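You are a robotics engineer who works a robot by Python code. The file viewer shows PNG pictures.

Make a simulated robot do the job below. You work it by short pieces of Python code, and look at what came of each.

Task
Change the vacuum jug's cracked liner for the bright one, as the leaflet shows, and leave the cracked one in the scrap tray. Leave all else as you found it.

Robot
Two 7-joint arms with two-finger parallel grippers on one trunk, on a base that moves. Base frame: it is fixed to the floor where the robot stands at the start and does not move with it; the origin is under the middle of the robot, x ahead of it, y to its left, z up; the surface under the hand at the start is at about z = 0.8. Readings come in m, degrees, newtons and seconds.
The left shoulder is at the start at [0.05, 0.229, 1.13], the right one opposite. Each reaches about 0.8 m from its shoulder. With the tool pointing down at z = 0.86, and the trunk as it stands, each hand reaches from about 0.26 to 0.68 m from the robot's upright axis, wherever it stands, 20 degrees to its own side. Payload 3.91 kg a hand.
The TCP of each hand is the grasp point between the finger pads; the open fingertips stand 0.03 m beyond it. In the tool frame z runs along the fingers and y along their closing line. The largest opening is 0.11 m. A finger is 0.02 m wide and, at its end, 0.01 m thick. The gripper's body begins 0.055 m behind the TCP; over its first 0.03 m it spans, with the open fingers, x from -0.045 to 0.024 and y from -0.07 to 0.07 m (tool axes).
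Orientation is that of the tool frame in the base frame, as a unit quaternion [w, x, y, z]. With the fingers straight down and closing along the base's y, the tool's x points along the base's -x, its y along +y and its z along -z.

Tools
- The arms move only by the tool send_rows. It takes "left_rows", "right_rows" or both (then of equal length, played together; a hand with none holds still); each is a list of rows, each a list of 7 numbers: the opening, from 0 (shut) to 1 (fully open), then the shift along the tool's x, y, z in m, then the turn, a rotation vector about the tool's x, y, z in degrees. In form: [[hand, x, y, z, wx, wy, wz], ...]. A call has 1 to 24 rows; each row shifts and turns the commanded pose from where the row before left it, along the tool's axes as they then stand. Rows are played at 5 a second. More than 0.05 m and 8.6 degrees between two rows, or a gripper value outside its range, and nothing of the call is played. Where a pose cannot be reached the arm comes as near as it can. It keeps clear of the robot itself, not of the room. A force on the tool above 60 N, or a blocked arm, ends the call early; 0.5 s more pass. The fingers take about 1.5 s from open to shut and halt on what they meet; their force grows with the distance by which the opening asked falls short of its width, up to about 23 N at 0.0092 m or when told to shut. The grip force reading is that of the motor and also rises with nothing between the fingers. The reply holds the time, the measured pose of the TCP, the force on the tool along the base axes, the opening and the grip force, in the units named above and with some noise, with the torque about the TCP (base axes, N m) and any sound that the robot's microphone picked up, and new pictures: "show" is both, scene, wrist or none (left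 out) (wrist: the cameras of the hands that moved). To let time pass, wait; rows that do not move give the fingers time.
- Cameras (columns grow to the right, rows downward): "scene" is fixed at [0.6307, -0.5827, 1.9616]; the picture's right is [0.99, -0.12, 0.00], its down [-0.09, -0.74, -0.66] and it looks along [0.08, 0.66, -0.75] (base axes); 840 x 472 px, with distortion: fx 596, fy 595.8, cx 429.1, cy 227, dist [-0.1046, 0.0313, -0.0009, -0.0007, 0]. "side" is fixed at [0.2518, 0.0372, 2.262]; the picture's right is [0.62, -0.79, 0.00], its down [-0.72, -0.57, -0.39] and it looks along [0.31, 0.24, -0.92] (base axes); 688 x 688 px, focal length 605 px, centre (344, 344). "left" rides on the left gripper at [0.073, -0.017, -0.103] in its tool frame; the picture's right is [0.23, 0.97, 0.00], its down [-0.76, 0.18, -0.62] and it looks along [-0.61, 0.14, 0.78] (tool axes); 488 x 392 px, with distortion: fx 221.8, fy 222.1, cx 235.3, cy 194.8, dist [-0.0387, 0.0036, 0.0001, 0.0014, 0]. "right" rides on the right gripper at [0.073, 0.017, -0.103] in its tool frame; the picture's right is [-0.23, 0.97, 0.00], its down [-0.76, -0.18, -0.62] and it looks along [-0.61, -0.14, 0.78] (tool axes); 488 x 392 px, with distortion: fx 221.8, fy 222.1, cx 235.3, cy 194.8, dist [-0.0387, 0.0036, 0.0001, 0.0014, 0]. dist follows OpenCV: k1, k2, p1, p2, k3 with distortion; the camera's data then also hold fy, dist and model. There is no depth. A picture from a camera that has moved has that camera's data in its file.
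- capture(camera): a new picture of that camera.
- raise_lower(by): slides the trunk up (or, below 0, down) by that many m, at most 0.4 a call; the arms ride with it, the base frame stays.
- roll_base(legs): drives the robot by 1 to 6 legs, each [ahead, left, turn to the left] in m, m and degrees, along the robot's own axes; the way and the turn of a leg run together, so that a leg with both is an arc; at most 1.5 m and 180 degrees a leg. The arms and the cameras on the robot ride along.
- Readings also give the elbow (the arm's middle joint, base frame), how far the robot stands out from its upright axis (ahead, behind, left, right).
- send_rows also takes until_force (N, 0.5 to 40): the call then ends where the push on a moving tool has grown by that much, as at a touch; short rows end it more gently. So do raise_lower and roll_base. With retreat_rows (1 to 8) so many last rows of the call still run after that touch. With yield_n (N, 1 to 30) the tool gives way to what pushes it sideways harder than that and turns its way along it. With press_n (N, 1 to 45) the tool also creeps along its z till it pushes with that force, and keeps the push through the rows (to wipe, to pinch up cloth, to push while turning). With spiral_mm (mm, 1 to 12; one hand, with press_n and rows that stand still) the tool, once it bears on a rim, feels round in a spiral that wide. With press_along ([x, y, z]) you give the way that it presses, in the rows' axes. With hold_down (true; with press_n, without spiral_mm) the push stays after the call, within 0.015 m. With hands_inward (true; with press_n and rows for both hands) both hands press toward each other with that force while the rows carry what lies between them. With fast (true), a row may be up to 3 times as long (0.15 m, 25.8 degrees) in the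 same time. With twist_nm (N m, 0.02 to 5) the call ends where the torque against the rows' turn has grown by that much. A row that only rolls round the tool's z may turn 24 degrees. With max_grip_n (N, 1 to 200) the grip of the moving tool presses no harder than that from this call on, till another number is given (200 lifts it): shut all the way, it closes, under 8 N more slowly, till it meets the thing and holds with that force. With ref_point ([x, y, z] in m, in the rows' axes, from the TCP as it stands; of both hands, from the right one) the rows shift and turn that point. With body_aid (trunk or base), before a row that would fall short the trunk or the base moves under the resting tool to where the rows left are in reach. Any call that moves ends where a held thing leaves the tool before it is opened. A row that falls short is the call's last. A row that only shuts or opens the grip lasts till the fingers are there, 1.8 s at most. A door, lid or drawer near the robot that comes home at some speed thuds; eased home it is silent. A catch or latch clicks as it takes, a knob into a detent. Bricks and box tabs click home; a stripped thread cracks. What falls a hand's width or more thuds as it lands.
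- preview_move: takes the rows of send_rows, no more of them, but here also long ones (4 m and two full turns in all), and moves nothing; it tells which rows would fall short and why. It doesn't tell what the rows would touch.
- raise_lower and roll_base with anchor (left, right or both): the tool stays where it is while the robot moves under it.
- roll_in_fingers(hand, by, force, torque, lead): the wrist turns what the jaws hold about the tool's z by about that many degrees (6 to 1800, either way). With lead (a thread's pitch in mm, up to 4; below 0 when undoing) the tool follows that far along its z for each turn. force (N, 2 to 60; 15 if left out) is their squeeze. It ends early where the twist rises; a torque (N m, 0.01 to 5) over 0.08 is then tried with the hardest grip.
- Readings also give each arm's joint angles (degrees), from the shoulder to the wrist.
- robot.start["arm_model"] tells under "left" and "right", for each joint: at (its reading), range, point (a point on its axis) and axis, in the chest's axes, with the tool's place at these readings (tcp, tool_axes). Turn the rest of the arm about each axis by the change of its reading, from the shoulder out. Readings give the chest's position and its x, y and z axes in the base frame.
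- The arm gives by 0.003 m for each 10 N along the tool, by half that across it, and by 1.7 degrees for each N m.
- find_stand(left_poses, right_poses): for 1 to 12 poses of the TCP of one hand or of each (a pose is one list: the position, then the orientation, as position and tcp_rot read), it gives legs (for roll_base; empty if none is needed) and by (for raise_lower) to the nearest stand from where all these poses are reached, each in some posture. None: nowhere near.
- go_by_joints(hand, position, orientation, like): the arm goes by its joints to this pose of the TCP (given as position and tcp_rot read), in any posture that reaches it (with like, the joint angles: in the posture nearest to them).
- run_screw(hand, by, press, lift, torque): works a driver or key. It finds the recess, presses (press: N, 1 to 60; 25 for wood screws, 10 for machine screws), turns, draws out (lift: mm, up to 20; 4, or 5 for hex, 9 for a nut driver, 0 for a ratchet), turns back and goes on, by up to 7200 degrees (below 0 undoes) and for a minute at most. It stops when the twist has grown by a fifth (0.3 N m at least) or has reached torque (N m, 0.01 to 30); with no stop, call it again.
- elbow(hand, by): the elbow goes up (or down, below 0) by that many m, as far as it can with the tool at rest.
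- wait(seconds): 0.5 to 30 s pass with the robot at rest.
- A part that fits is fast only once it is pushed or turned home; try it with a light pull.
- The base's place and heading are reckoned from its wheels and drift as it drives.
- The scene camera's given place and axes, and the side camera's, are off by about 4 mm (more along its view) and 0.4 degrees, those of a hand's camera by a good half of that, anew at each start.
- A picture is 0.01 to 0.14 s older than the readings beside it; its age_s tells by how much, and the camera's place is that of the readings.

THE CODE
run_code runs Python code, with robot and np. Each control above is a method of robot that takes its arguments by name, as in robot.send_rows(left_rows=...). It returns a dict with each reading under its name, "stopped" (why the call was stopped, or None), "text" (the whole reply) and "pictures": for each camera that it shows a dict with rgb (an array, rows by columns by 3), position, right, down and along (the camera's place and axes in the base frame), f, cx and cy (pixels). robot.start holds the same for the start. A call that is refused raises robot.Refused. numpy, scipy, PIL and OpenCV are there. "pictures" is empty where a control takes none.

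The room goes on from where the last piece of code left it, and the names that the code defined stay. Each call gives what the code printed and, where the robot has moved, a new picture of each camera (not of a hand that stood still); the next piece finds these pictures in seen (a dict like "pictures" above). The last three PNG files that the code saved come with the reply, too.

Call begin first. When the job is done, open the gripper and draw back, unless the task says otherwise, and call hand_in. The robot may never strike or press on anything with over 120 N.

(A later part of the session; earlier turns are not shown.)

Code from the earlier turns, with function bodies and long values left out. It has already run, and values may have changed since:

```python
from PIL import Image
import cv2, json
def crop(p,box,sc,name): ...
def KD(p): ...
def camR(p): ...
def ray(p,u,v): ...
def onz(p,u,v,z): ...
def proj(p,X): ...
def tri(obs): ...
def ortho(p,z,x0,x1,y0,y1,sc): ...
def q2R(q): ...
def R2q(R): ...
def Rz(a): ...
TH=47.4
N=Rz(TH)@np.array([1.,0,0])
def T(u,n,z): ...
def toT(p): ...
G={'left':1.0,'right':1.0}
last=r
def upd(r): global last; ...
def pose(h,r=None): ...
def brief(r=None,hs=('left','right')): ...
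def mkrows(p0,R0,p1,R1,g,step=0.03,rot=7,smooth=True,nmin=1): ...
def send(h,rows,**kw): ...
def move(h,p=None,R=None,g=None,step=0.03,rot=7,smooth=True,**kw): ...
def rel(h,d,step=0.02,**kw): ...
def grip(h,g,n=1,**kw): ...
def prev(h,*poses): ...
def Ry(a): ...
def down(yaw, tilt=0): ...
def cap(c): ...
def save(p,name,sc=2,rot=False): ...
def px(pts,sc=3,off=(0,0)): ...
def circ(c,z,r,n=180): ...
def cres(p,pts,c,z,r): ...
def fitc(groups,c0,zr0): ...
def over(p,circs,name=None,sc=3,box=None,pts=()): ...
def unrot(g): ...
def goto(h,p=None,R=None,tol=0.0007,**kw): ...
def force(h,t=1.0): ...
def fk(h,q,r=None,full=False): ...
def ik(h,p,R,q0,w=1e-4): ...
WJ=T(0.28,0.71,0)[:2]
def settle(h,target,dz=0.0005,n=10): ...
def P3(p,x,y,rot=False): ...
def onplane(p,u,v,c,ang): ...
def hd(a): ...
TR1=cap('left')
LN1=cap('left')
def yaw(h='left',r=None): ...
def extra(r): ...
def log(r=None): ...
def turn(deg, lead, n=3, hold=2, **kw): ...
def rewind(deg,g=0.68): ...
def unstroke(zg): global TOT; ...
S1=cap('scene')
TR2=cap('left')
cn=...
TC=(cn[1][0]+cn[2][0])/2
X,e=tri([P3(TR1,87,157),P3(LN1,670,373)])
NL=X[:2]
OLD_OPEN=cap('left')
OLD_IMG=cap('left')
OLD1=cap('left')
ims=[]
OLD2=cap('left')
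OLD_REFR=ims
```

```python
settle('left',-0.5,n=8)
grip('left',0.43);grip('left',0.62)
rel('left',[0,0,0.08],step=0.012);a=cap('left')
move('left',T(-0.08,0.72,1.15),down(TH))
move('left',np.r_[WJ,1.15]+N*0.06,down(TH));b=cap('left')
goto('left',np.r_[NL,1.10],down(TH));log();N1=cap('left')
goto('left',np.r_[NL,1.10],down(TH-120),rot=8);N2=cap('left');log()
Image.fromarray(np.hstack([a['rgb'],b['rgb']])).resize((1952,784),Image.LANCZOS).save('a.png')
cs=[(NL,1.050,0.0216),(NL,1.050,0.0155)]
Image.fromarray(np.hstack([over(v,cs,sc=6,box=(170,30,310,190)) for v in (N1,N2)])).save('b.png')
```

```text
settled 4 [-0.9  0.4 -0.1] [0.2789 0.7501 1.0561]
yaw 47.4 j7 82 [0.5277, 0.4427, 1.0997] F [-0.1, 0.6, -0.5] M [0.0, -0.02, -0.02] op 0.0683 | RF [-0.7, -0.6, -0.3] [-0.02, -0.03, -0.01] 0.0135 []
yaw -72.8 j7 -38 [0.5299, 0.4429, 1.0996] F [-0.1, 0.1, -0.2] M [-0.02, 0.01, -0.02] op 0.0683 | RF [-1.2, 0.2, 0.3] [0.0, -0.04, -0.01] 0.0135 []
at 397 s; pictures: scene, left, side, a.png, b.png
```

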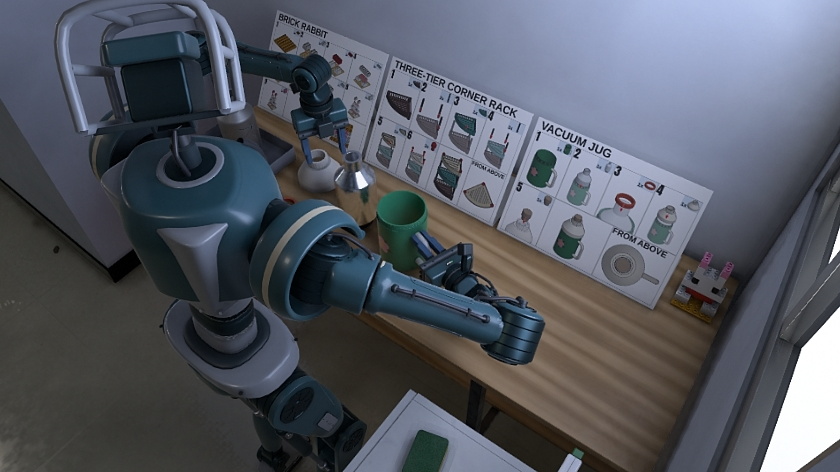

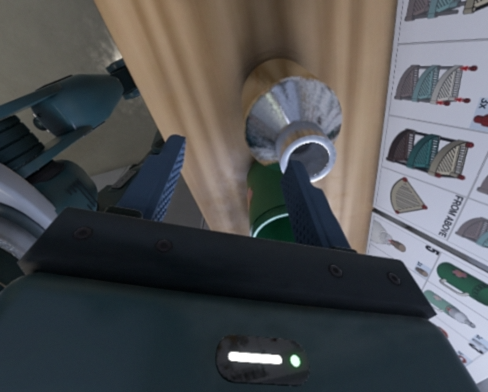

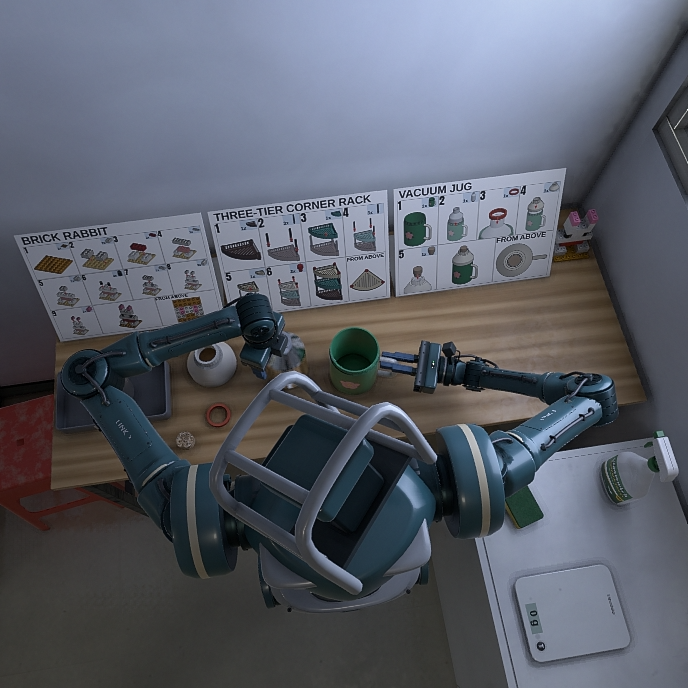

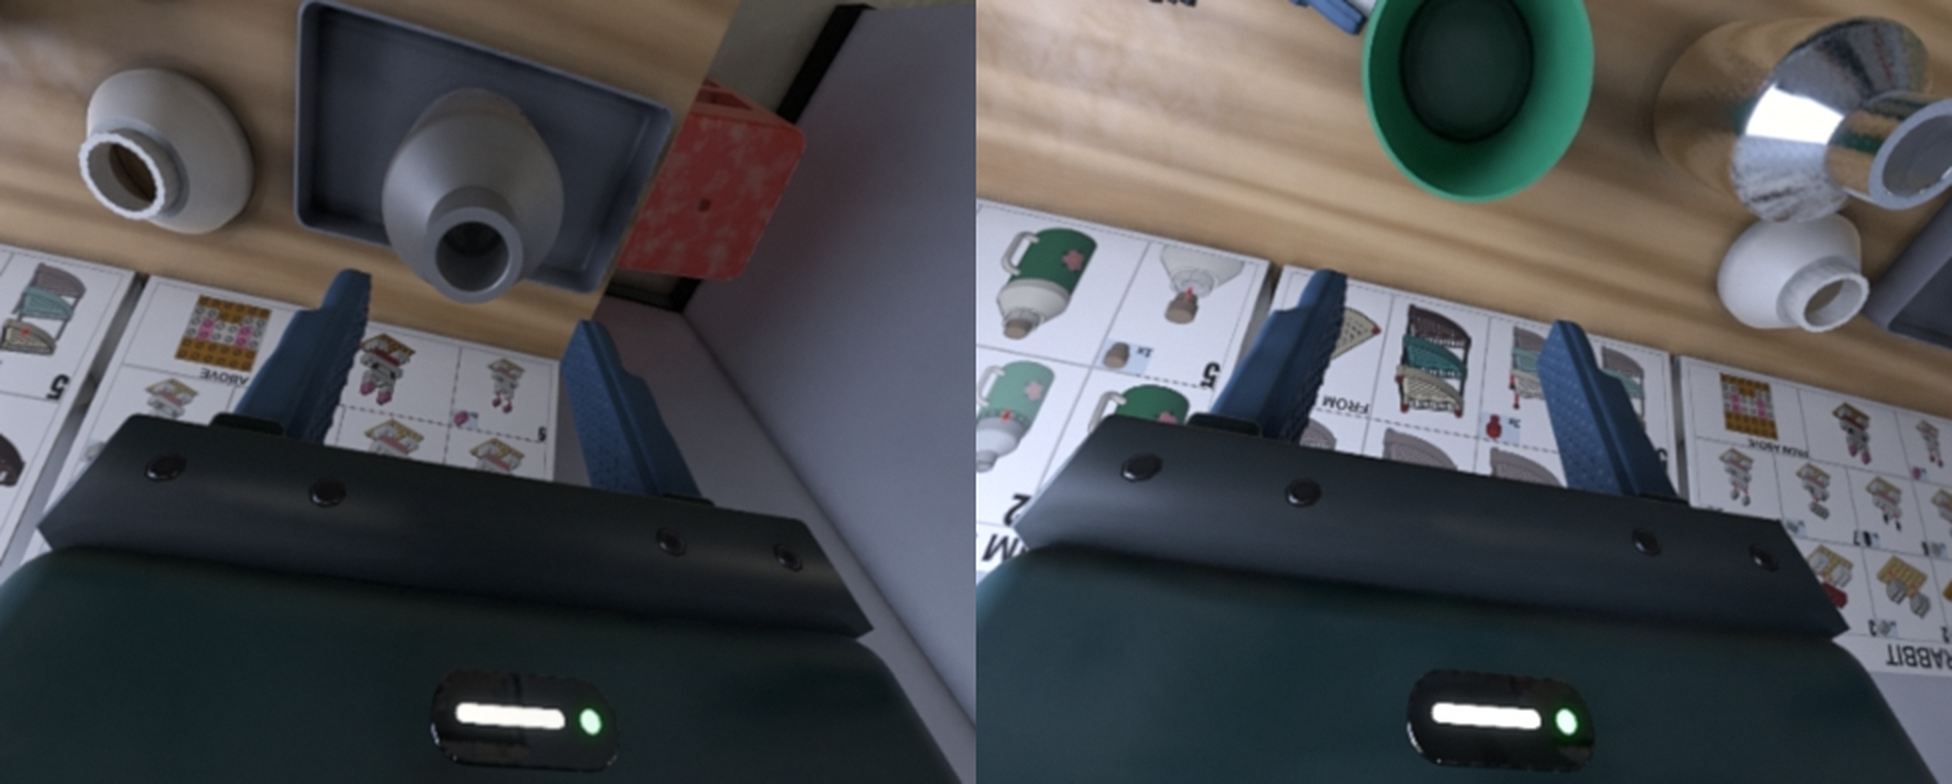

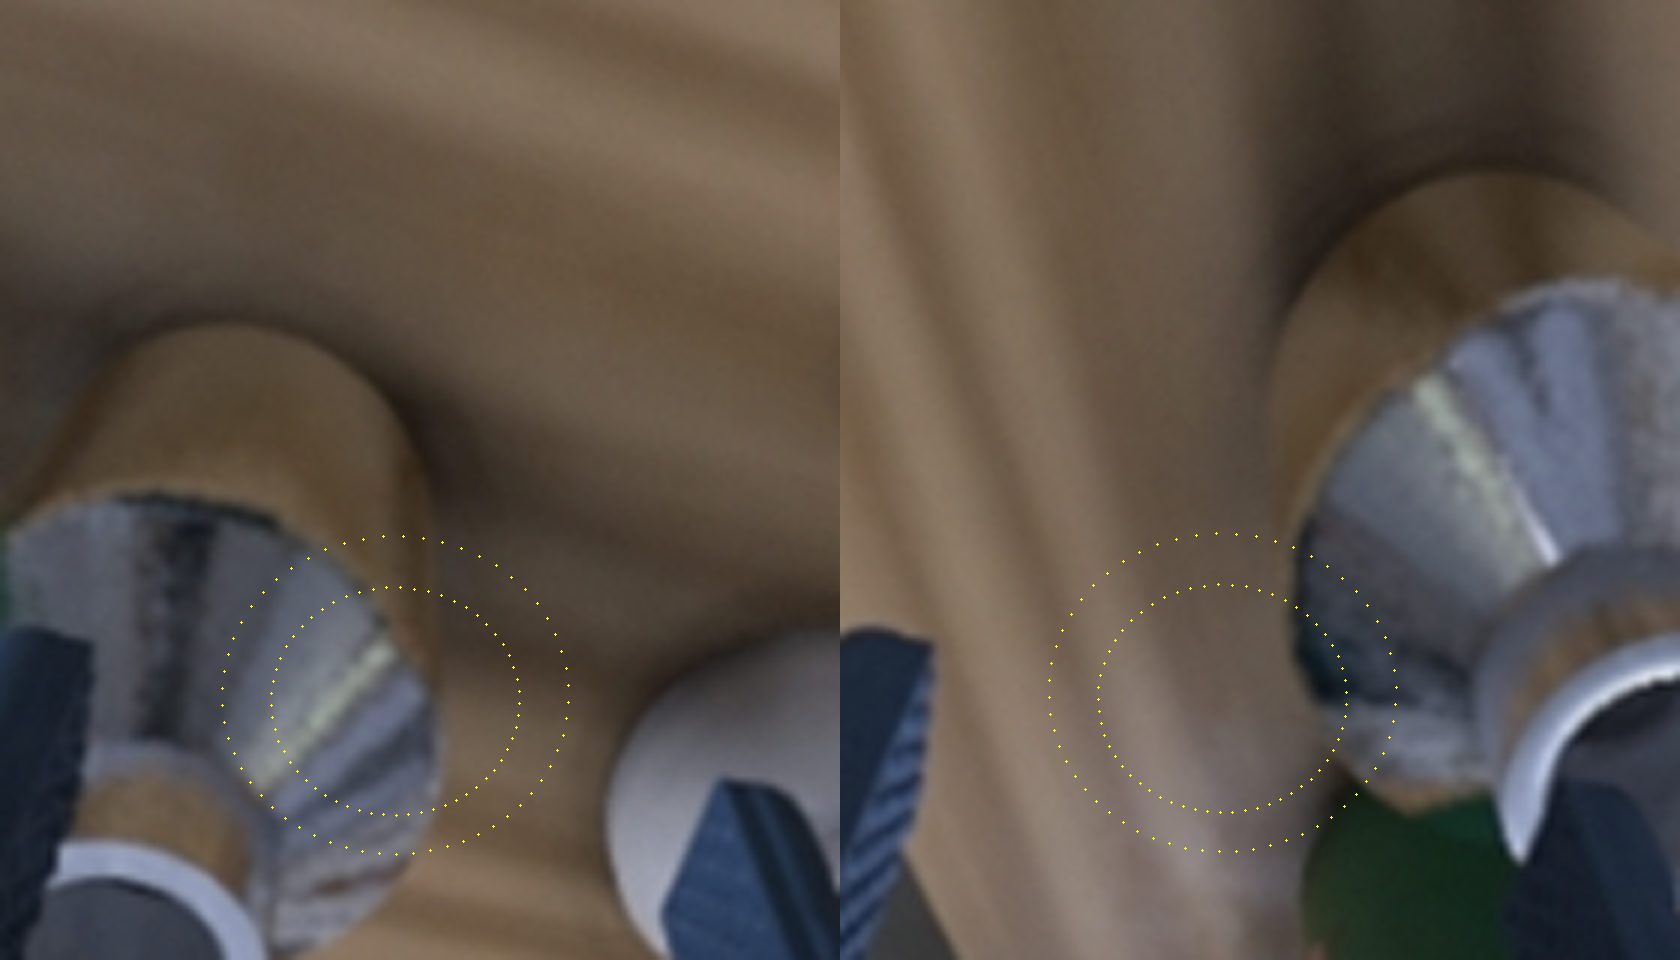

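```python
print('in view b',toT(onz(b,477,78,1.05)),'cam',toT(b['position']))
print('OLD2',toT(onz(OLD2,379,110,1.05)))
print('N2',toT(onz(N2,308,160,1.05)))
print(last['text'])
upd(robot.wait(seconds=2));print(extra(last))
N3=cap('left');S2=cap('scene');D2=cap('side')
Image.fromarray(np.hstack([N1['rgb'],N2['rgb'],N3['rgb']])).resize((1952,523),Image.LANCZOS).save('a.png')
Image.fromarray(np.hstack([S1['rgb'][120:280,280:440],S2['rgb'][120:280,280:440]])).resize((1600,800),Image.LANCZOS).save('b.png')
```

```text
in view b [0.0878 0.6838 1.05  ] cam [0.2973 0.6964 1.2527]
OLD2 [0.0917 0.6814 1.05  ]
N2 [0.1172 0.7369 1.05  ]
time: 397.4
left_position: [0.5299, 0.4429, 1.0996]
left_tcp_rot: [0.0, 0.593, 0.805, 0.001]
left_ft_force: [-0.1, 0.1, -0.2]
left_wrist_torque: [-0.02, 0.01, -0.02]
left_opening: 0.0683
left_finger_force: 0.0
left_joint angles: [89.3, 35.7, -85.0, 115.7, 91.5, -94.4, -38.4]
left_elbow: [0.2695, 0.5942, 1.2684]
right_position: [0.7278, 0.2506, 0.9587]
right_tcp_rot: [-0.604, 0.367, 0.606, 0.366]
right_ft_force: [-1.2, 0.2, 0.3]
right_wrist_torque: [0.0, -0.04, -0.01]
right_opening: 0.0135
right_finger_force: 23.1
right_joint angles: [57.3, 63.4, -110.1, 97.4, 30.7, 49.2, -158.6]
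right_elbow: [0.8163, -0.1245, 1.1776]
left joints allow a turn about the tool's z of: [130.0, -210.0]
trunk travel left (down, up): [-0.49, 0.013]
robot x, y, heading: [0.3356, 0.0953, 45.7]
stands out: [0.445, 0.295, 0.453, 0.564]
chest position: [0.3342, 0.0948, 1.2684]
chest axes: [[0.6978, 0.7162, 0.0], [-0.7162, 0.6978, 0.0], [0.0, 0.0, 1.0]]
[]
at 399 s; pictures: scene, side, a.png, b.png
```

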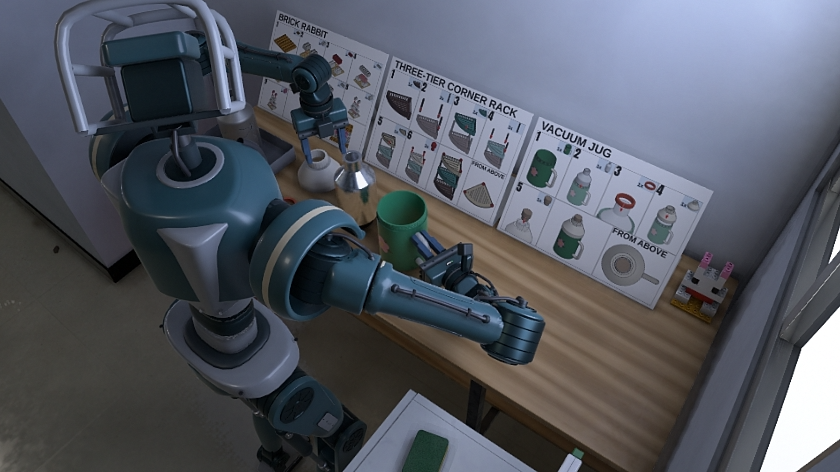

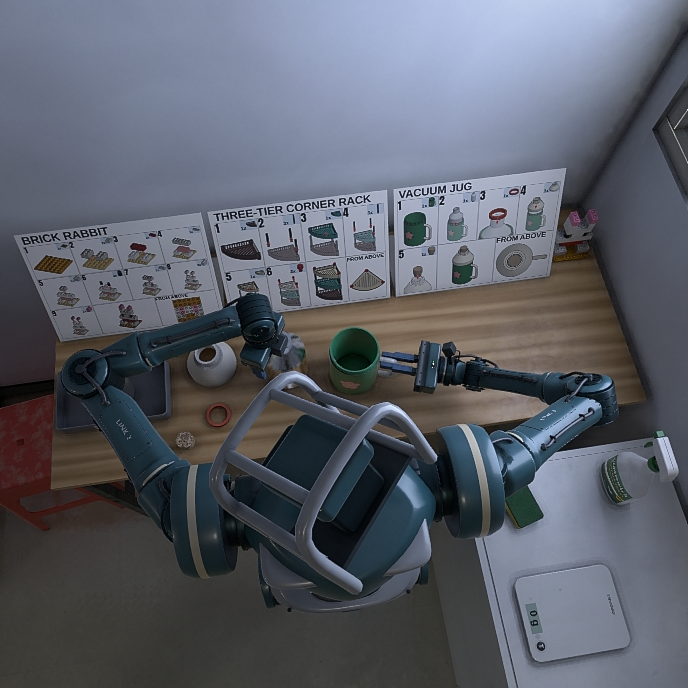

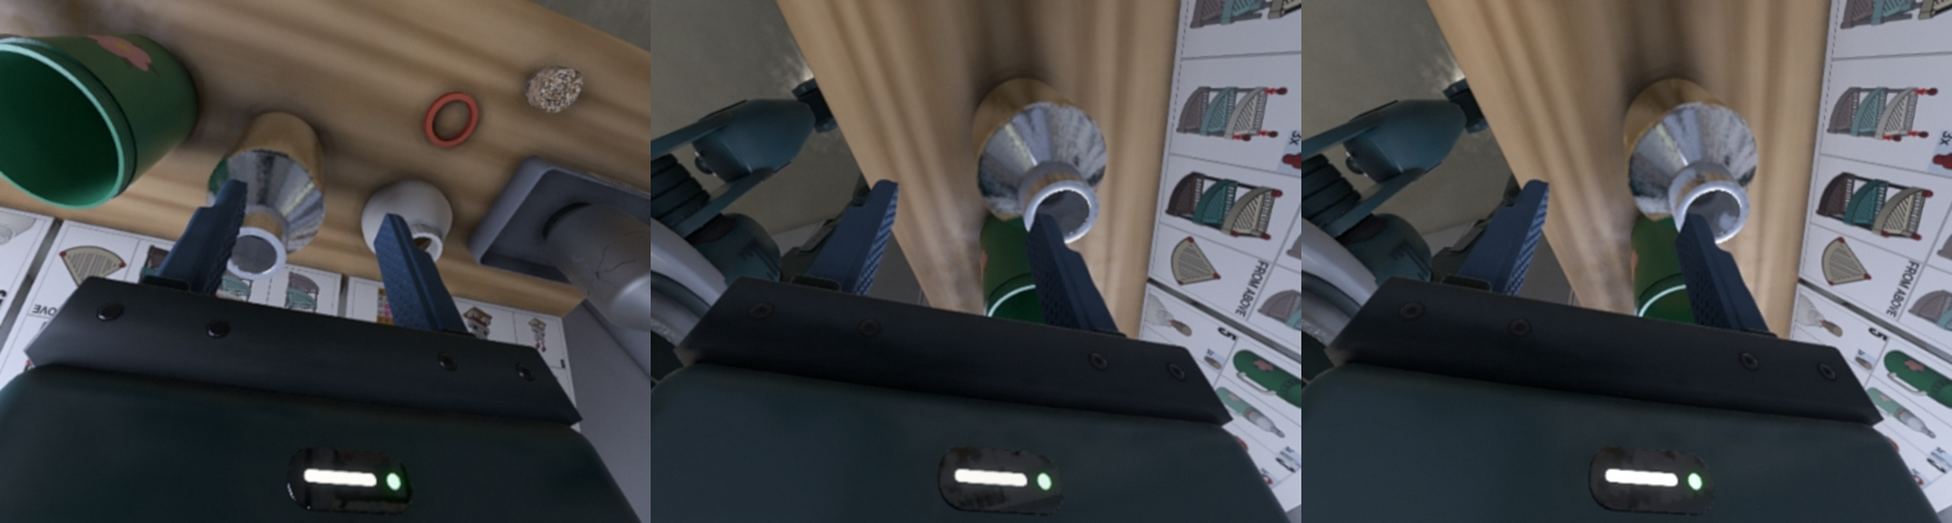

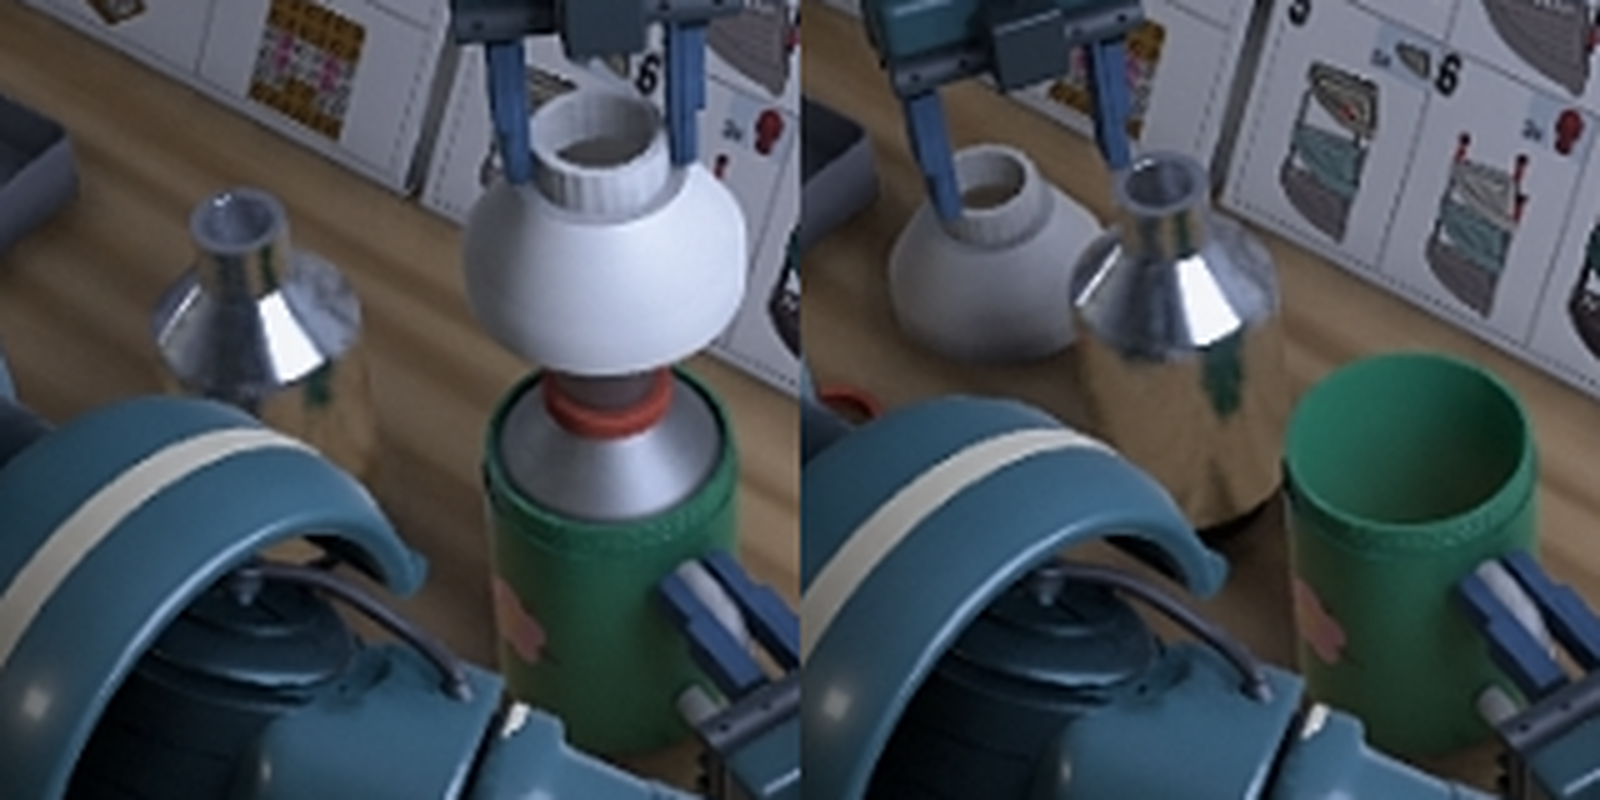

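```python
NL=onz(N3,308,160,1.05)[:2]
move('left',np.r_[NL,1.115],down(TH-120))
goto('left',np.r_[NL,1.105],down(TH-120));N2=cap('left');log()
goto('left',np.r_[NL,1.105],down(TH),rot=8);N1=cap('left');log()
cs=[(NL,1.050,0.0216),(NL,1.050,0.0155)]
Image.fromarray(np.hstack([over(v,cs,sc=6,box=(170,30,310,190)) for v in (N1,N2)])).save('b.png')
```

```text
yaw -72.2 j7 -44 [0.5845, 0.4628, 1.1042] F [-0.2, -0.8, 0.4] M [0.0, -0.01, 0.01] op 0.0683 | RF [-0.3, -0.6, 0.2] [-0.02, -0.01, 0.02] 0.0135 []
yaw 47.3 j7 75 [0.5837, 0.4625, 1.1049] F [-0.2, 0.1, 0.2] M [0.02, 0.0, 0.04] op 0.0683 | RF [0.3, 0.3, -1.7] [0.0, 0.0, -0.03] 0.0135 []
at 408 s; pictures: scene, left, side, b.png
```

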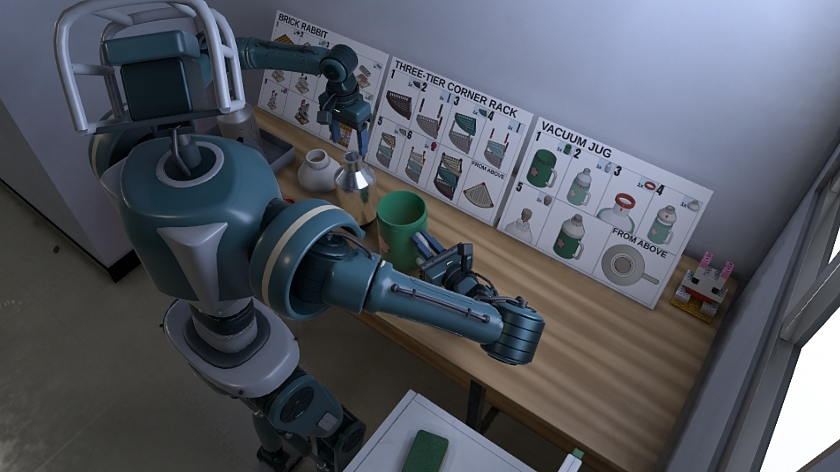

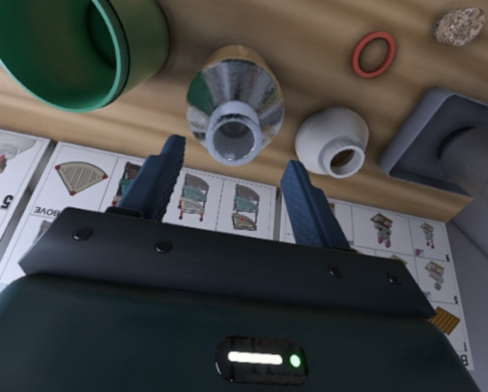

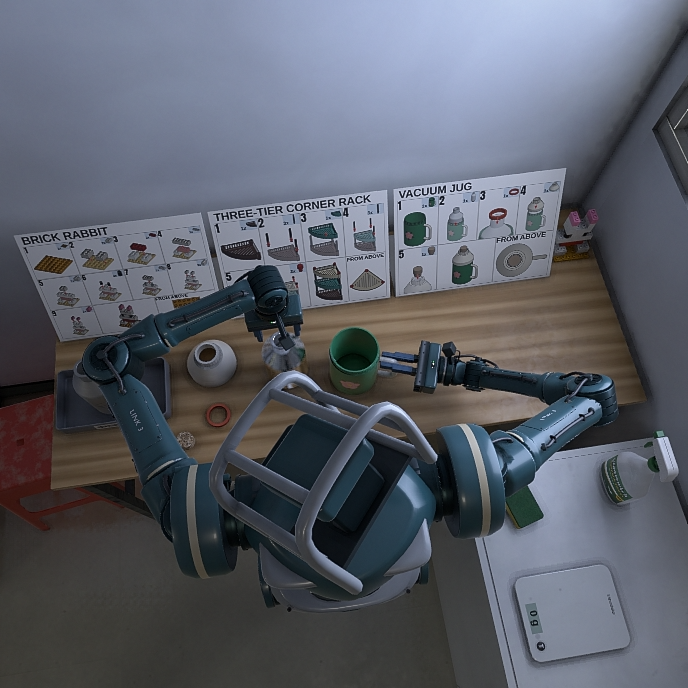

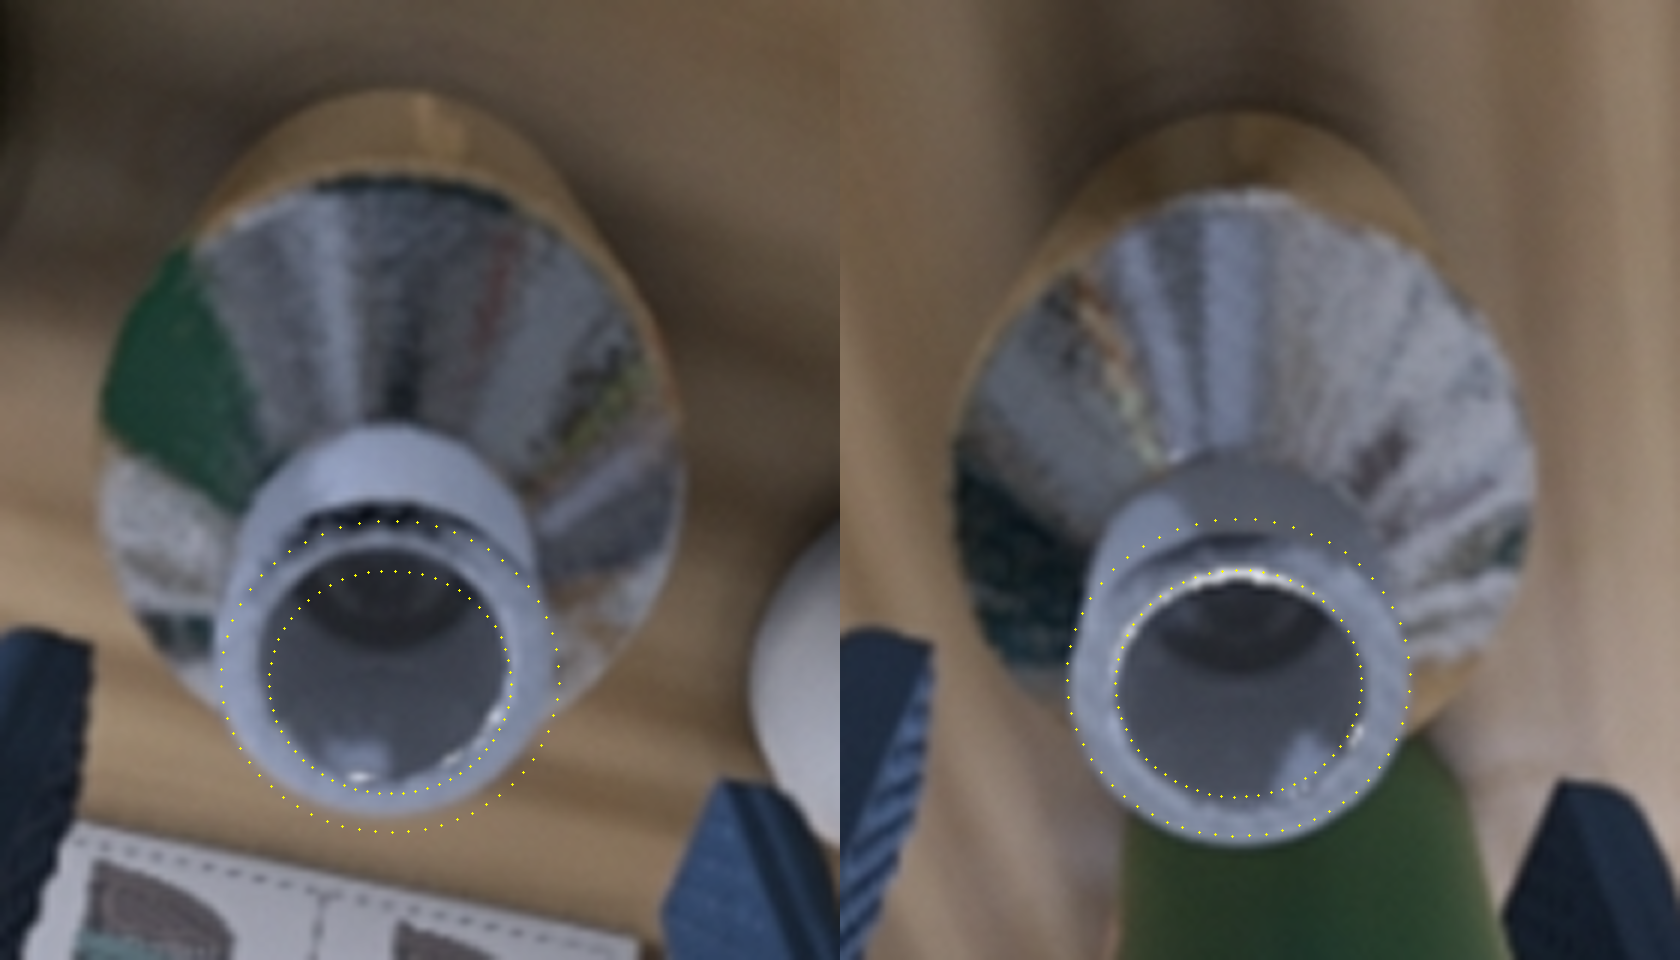

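```python
c1=onz(N1,*px([(386,665)],6,(170,30))[0],1.05);c2=onz(N2,*px([(398,693)],6,(170,30))[0],1.05);print(c1,c2)
NL=(c1[:2]+c2[:2])/2
goto('left',np.r_[NL,1.09],down(TH))
a=cap('left')
goto('left',np.r_[NL,1.053],down(TH),step=0.008,until_force=4);log();N4=cap('left')
def grid(im,box,sc):
    return over(im,[],sc=sc,box=box)
bx=(170,100,310,220)
i1=grid(OLD_IMG,bx,6);i2=grid(N4,bx,6)
for i in (i1,i2):
    cv2.ellipse(i,(int((236.5-170)*6),int((178.5-100)*6)),(162,135),0,0,360,(255,255,0),1)
Image.fromarray(np.hstack([i1,i2])).save('a.png')
```

```text
[0.5839 0.4602 1.05  ] [0.5853 0.4628 1.05  ]
yaw 47.2 j7 75 [0.5836, 0.4624, 1.0534] F [-0.1, -0.2, -0.1] M [0.01, 0.0, -0.04] op 0.0683 | RF [0.5, 0.4, 0.6] [-0.04, -0.04, -0.01] 0.0135 []
at 414 s; pictures: scene, left, side, a.png
```

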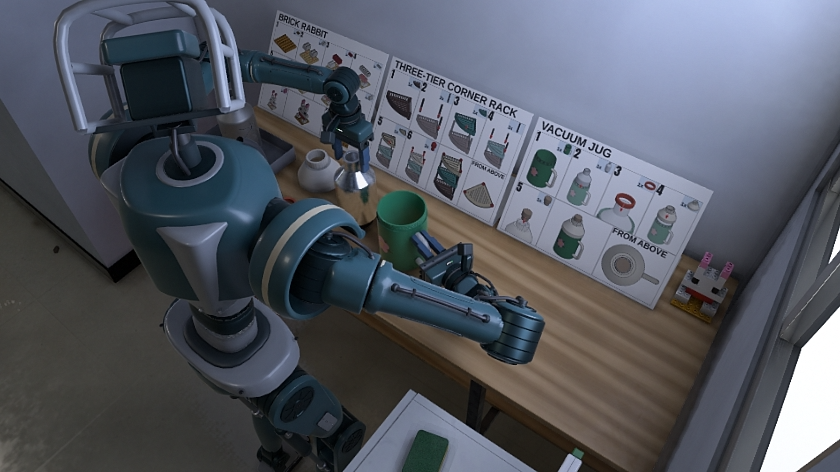

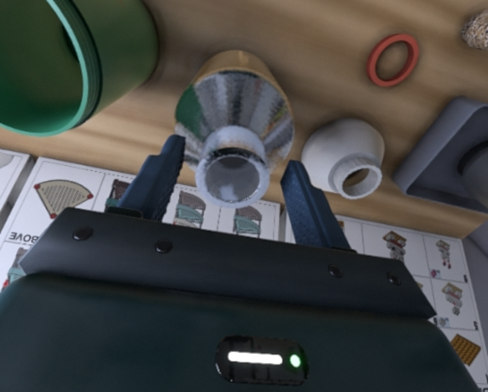

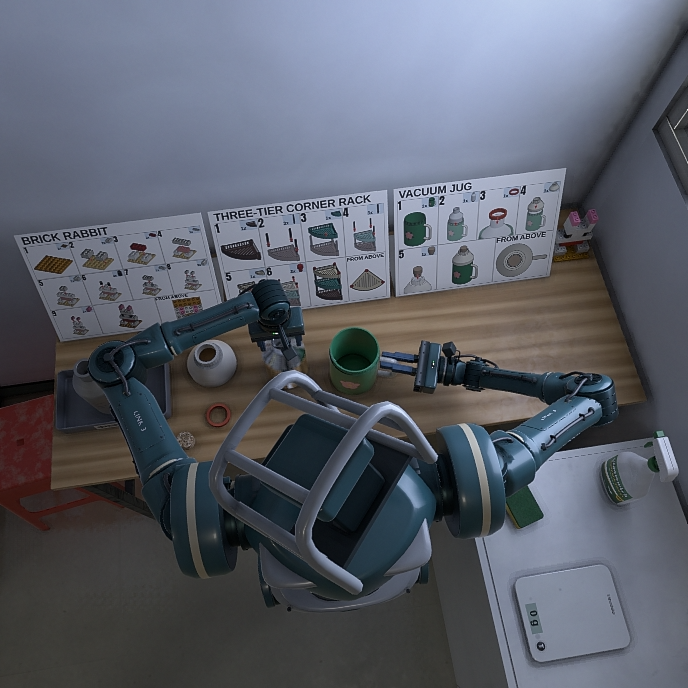

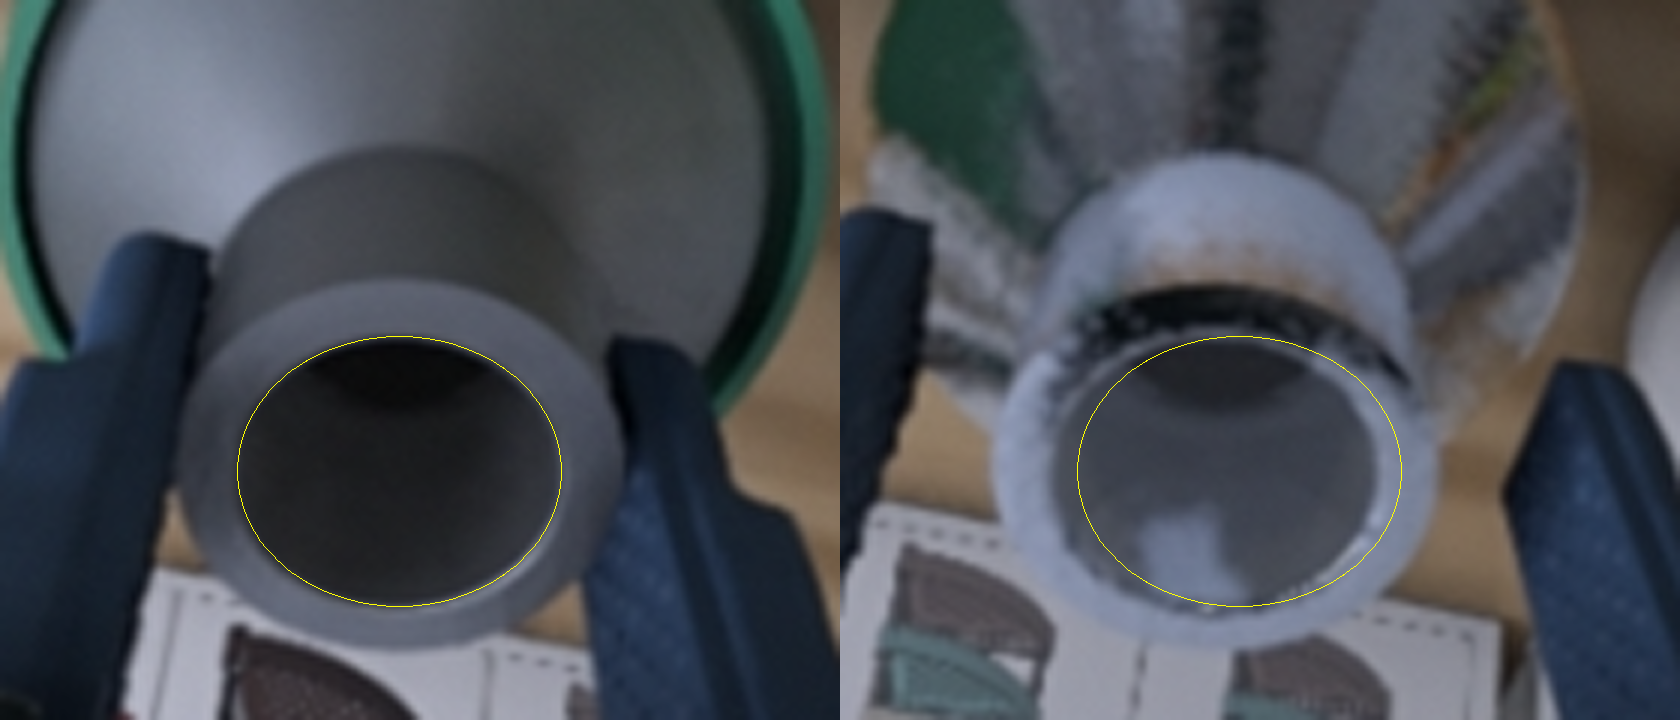

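```python
send('left',[[G['left'],-0.0004,-0.0023,0,0,0,0]]+[[G['left'],0,0,0,0,0,0]])
N5=cap('left')
grip('left',0.46);grip('left',0,3,max_grip_n=14);log();print(last['left_finger_force'])
N6=cap('left')
send('left',[[0,0,0,-0.002,0,0,0]]*5+[[0]*7]*4);log();N7=cap('left')
ii=[grid(i,bx,4) for i in (N5,N6,N7)]
for i in ii: cv2.ellipse(i,(int((236.5-170)*4),int((178.5-100)*4)),(108,90),0,0,360,(255,255,0),1)
Image.fromarray(np.hstack(ii)).save('a.png')
```

```text
yaw 47.2 j7 75 [0.5864, 0.4603, 1.0541] F [0.7, 0.2, 0.0] M [-0.02, 0.02, 0.01] op 0.0436 | RF [0.7, 0.1, 0.2] [-0.01, -0.02, -0.02] 0.0135 []
14.0
yaw 47.2 j7 75 [0.5863, 0.4607, 1.0628] F [0.3, -0.2, -3.5] M [-0.01, 0.0, -0.02] op 0.0436 | RF [0.3, -0.6, -0.4] [-0.01, -0.04, 0.04] 0.0135 []
at 419 s; pictures: scene, left, side, a.png
```

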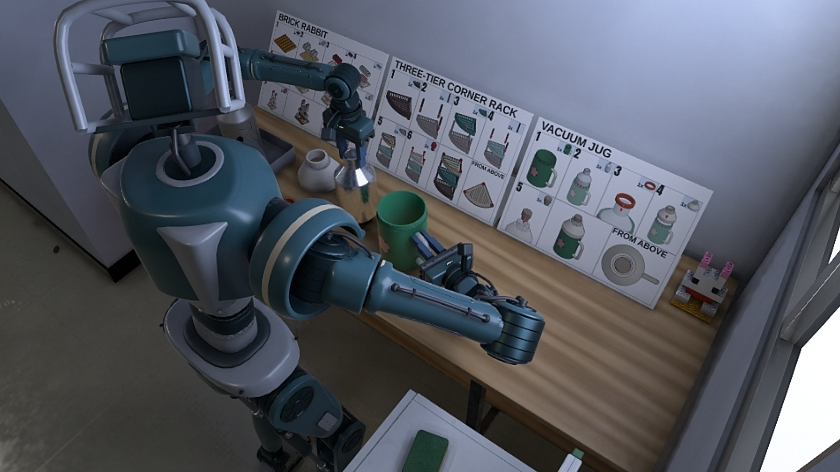

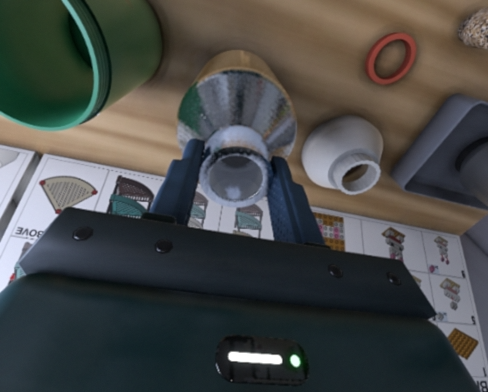

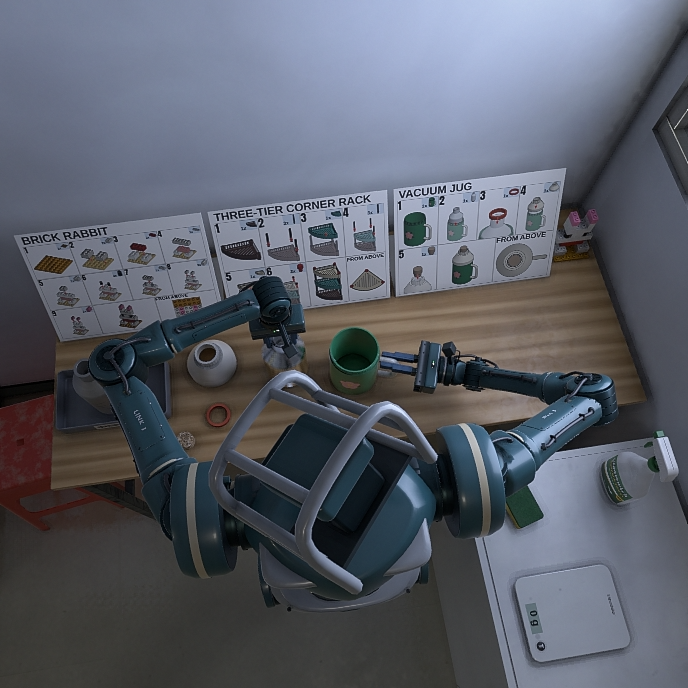

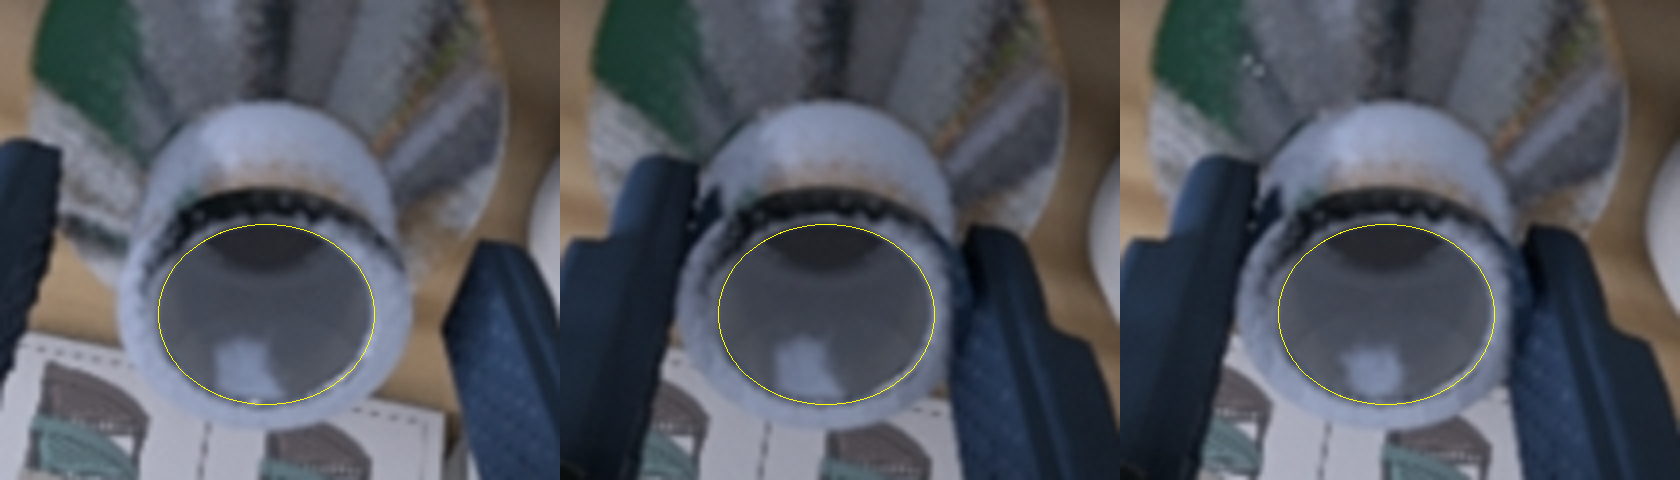

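```python
WJ2=WJ+np.array([0.0009,0.0004])
move('left',np.r_[NL,1.25],down(TH),step=0.015)
move('left',np.r_[WJ2,1.25],down(TH),step=0.012)
goto('left',np.r_[WJ2,1.24],down(TH),step=0.005);log();a=cap('right');la=cap('left')
move('left',np.r_[WJ2,1.205],down(TH),step=0.002,until_force=3);log();b=cap('right');lb=cap('left')
Image.fromarray(np.vstack([np.hstack([i['rgb'][:150,130:320] for i in (OLD_REFR[3],OLD_REFR[2])]),np.hstack([i['rgb'][:150,130:320] for i in (a,b)])])).resize((1520,1200),Image.LANCZOS).save('a.png')
Image.fromarray(np.hstack([over(v,[],sc=4,box=(160,20,320,220)) for v in (OLD2,la,lb)])).save('b.png')
```

```text
yaw 47.3 j7 80 [0.6899, 0.3324, 1.2393] F [0.1, 0.1, -3.8] M [-0.01, 0.0, -0.01] op 0.0436 | RF [0.7, -0.6, 1.3] [0.03, 0.02, -0.02] 0.0135 []
yaw 47.3 j7 82 [0.6878, 0.333, 1.2045] F [0.5, -0.7, -3.5] M [-0.01, -0.01, 0.02] op 0.0436 | RF [-0.6, -0.6, 0.1] [-0.03, 0.01, 0.05] 0.0135 []
at 434 s; pictures: scene, left, side, a.png, b.png
```

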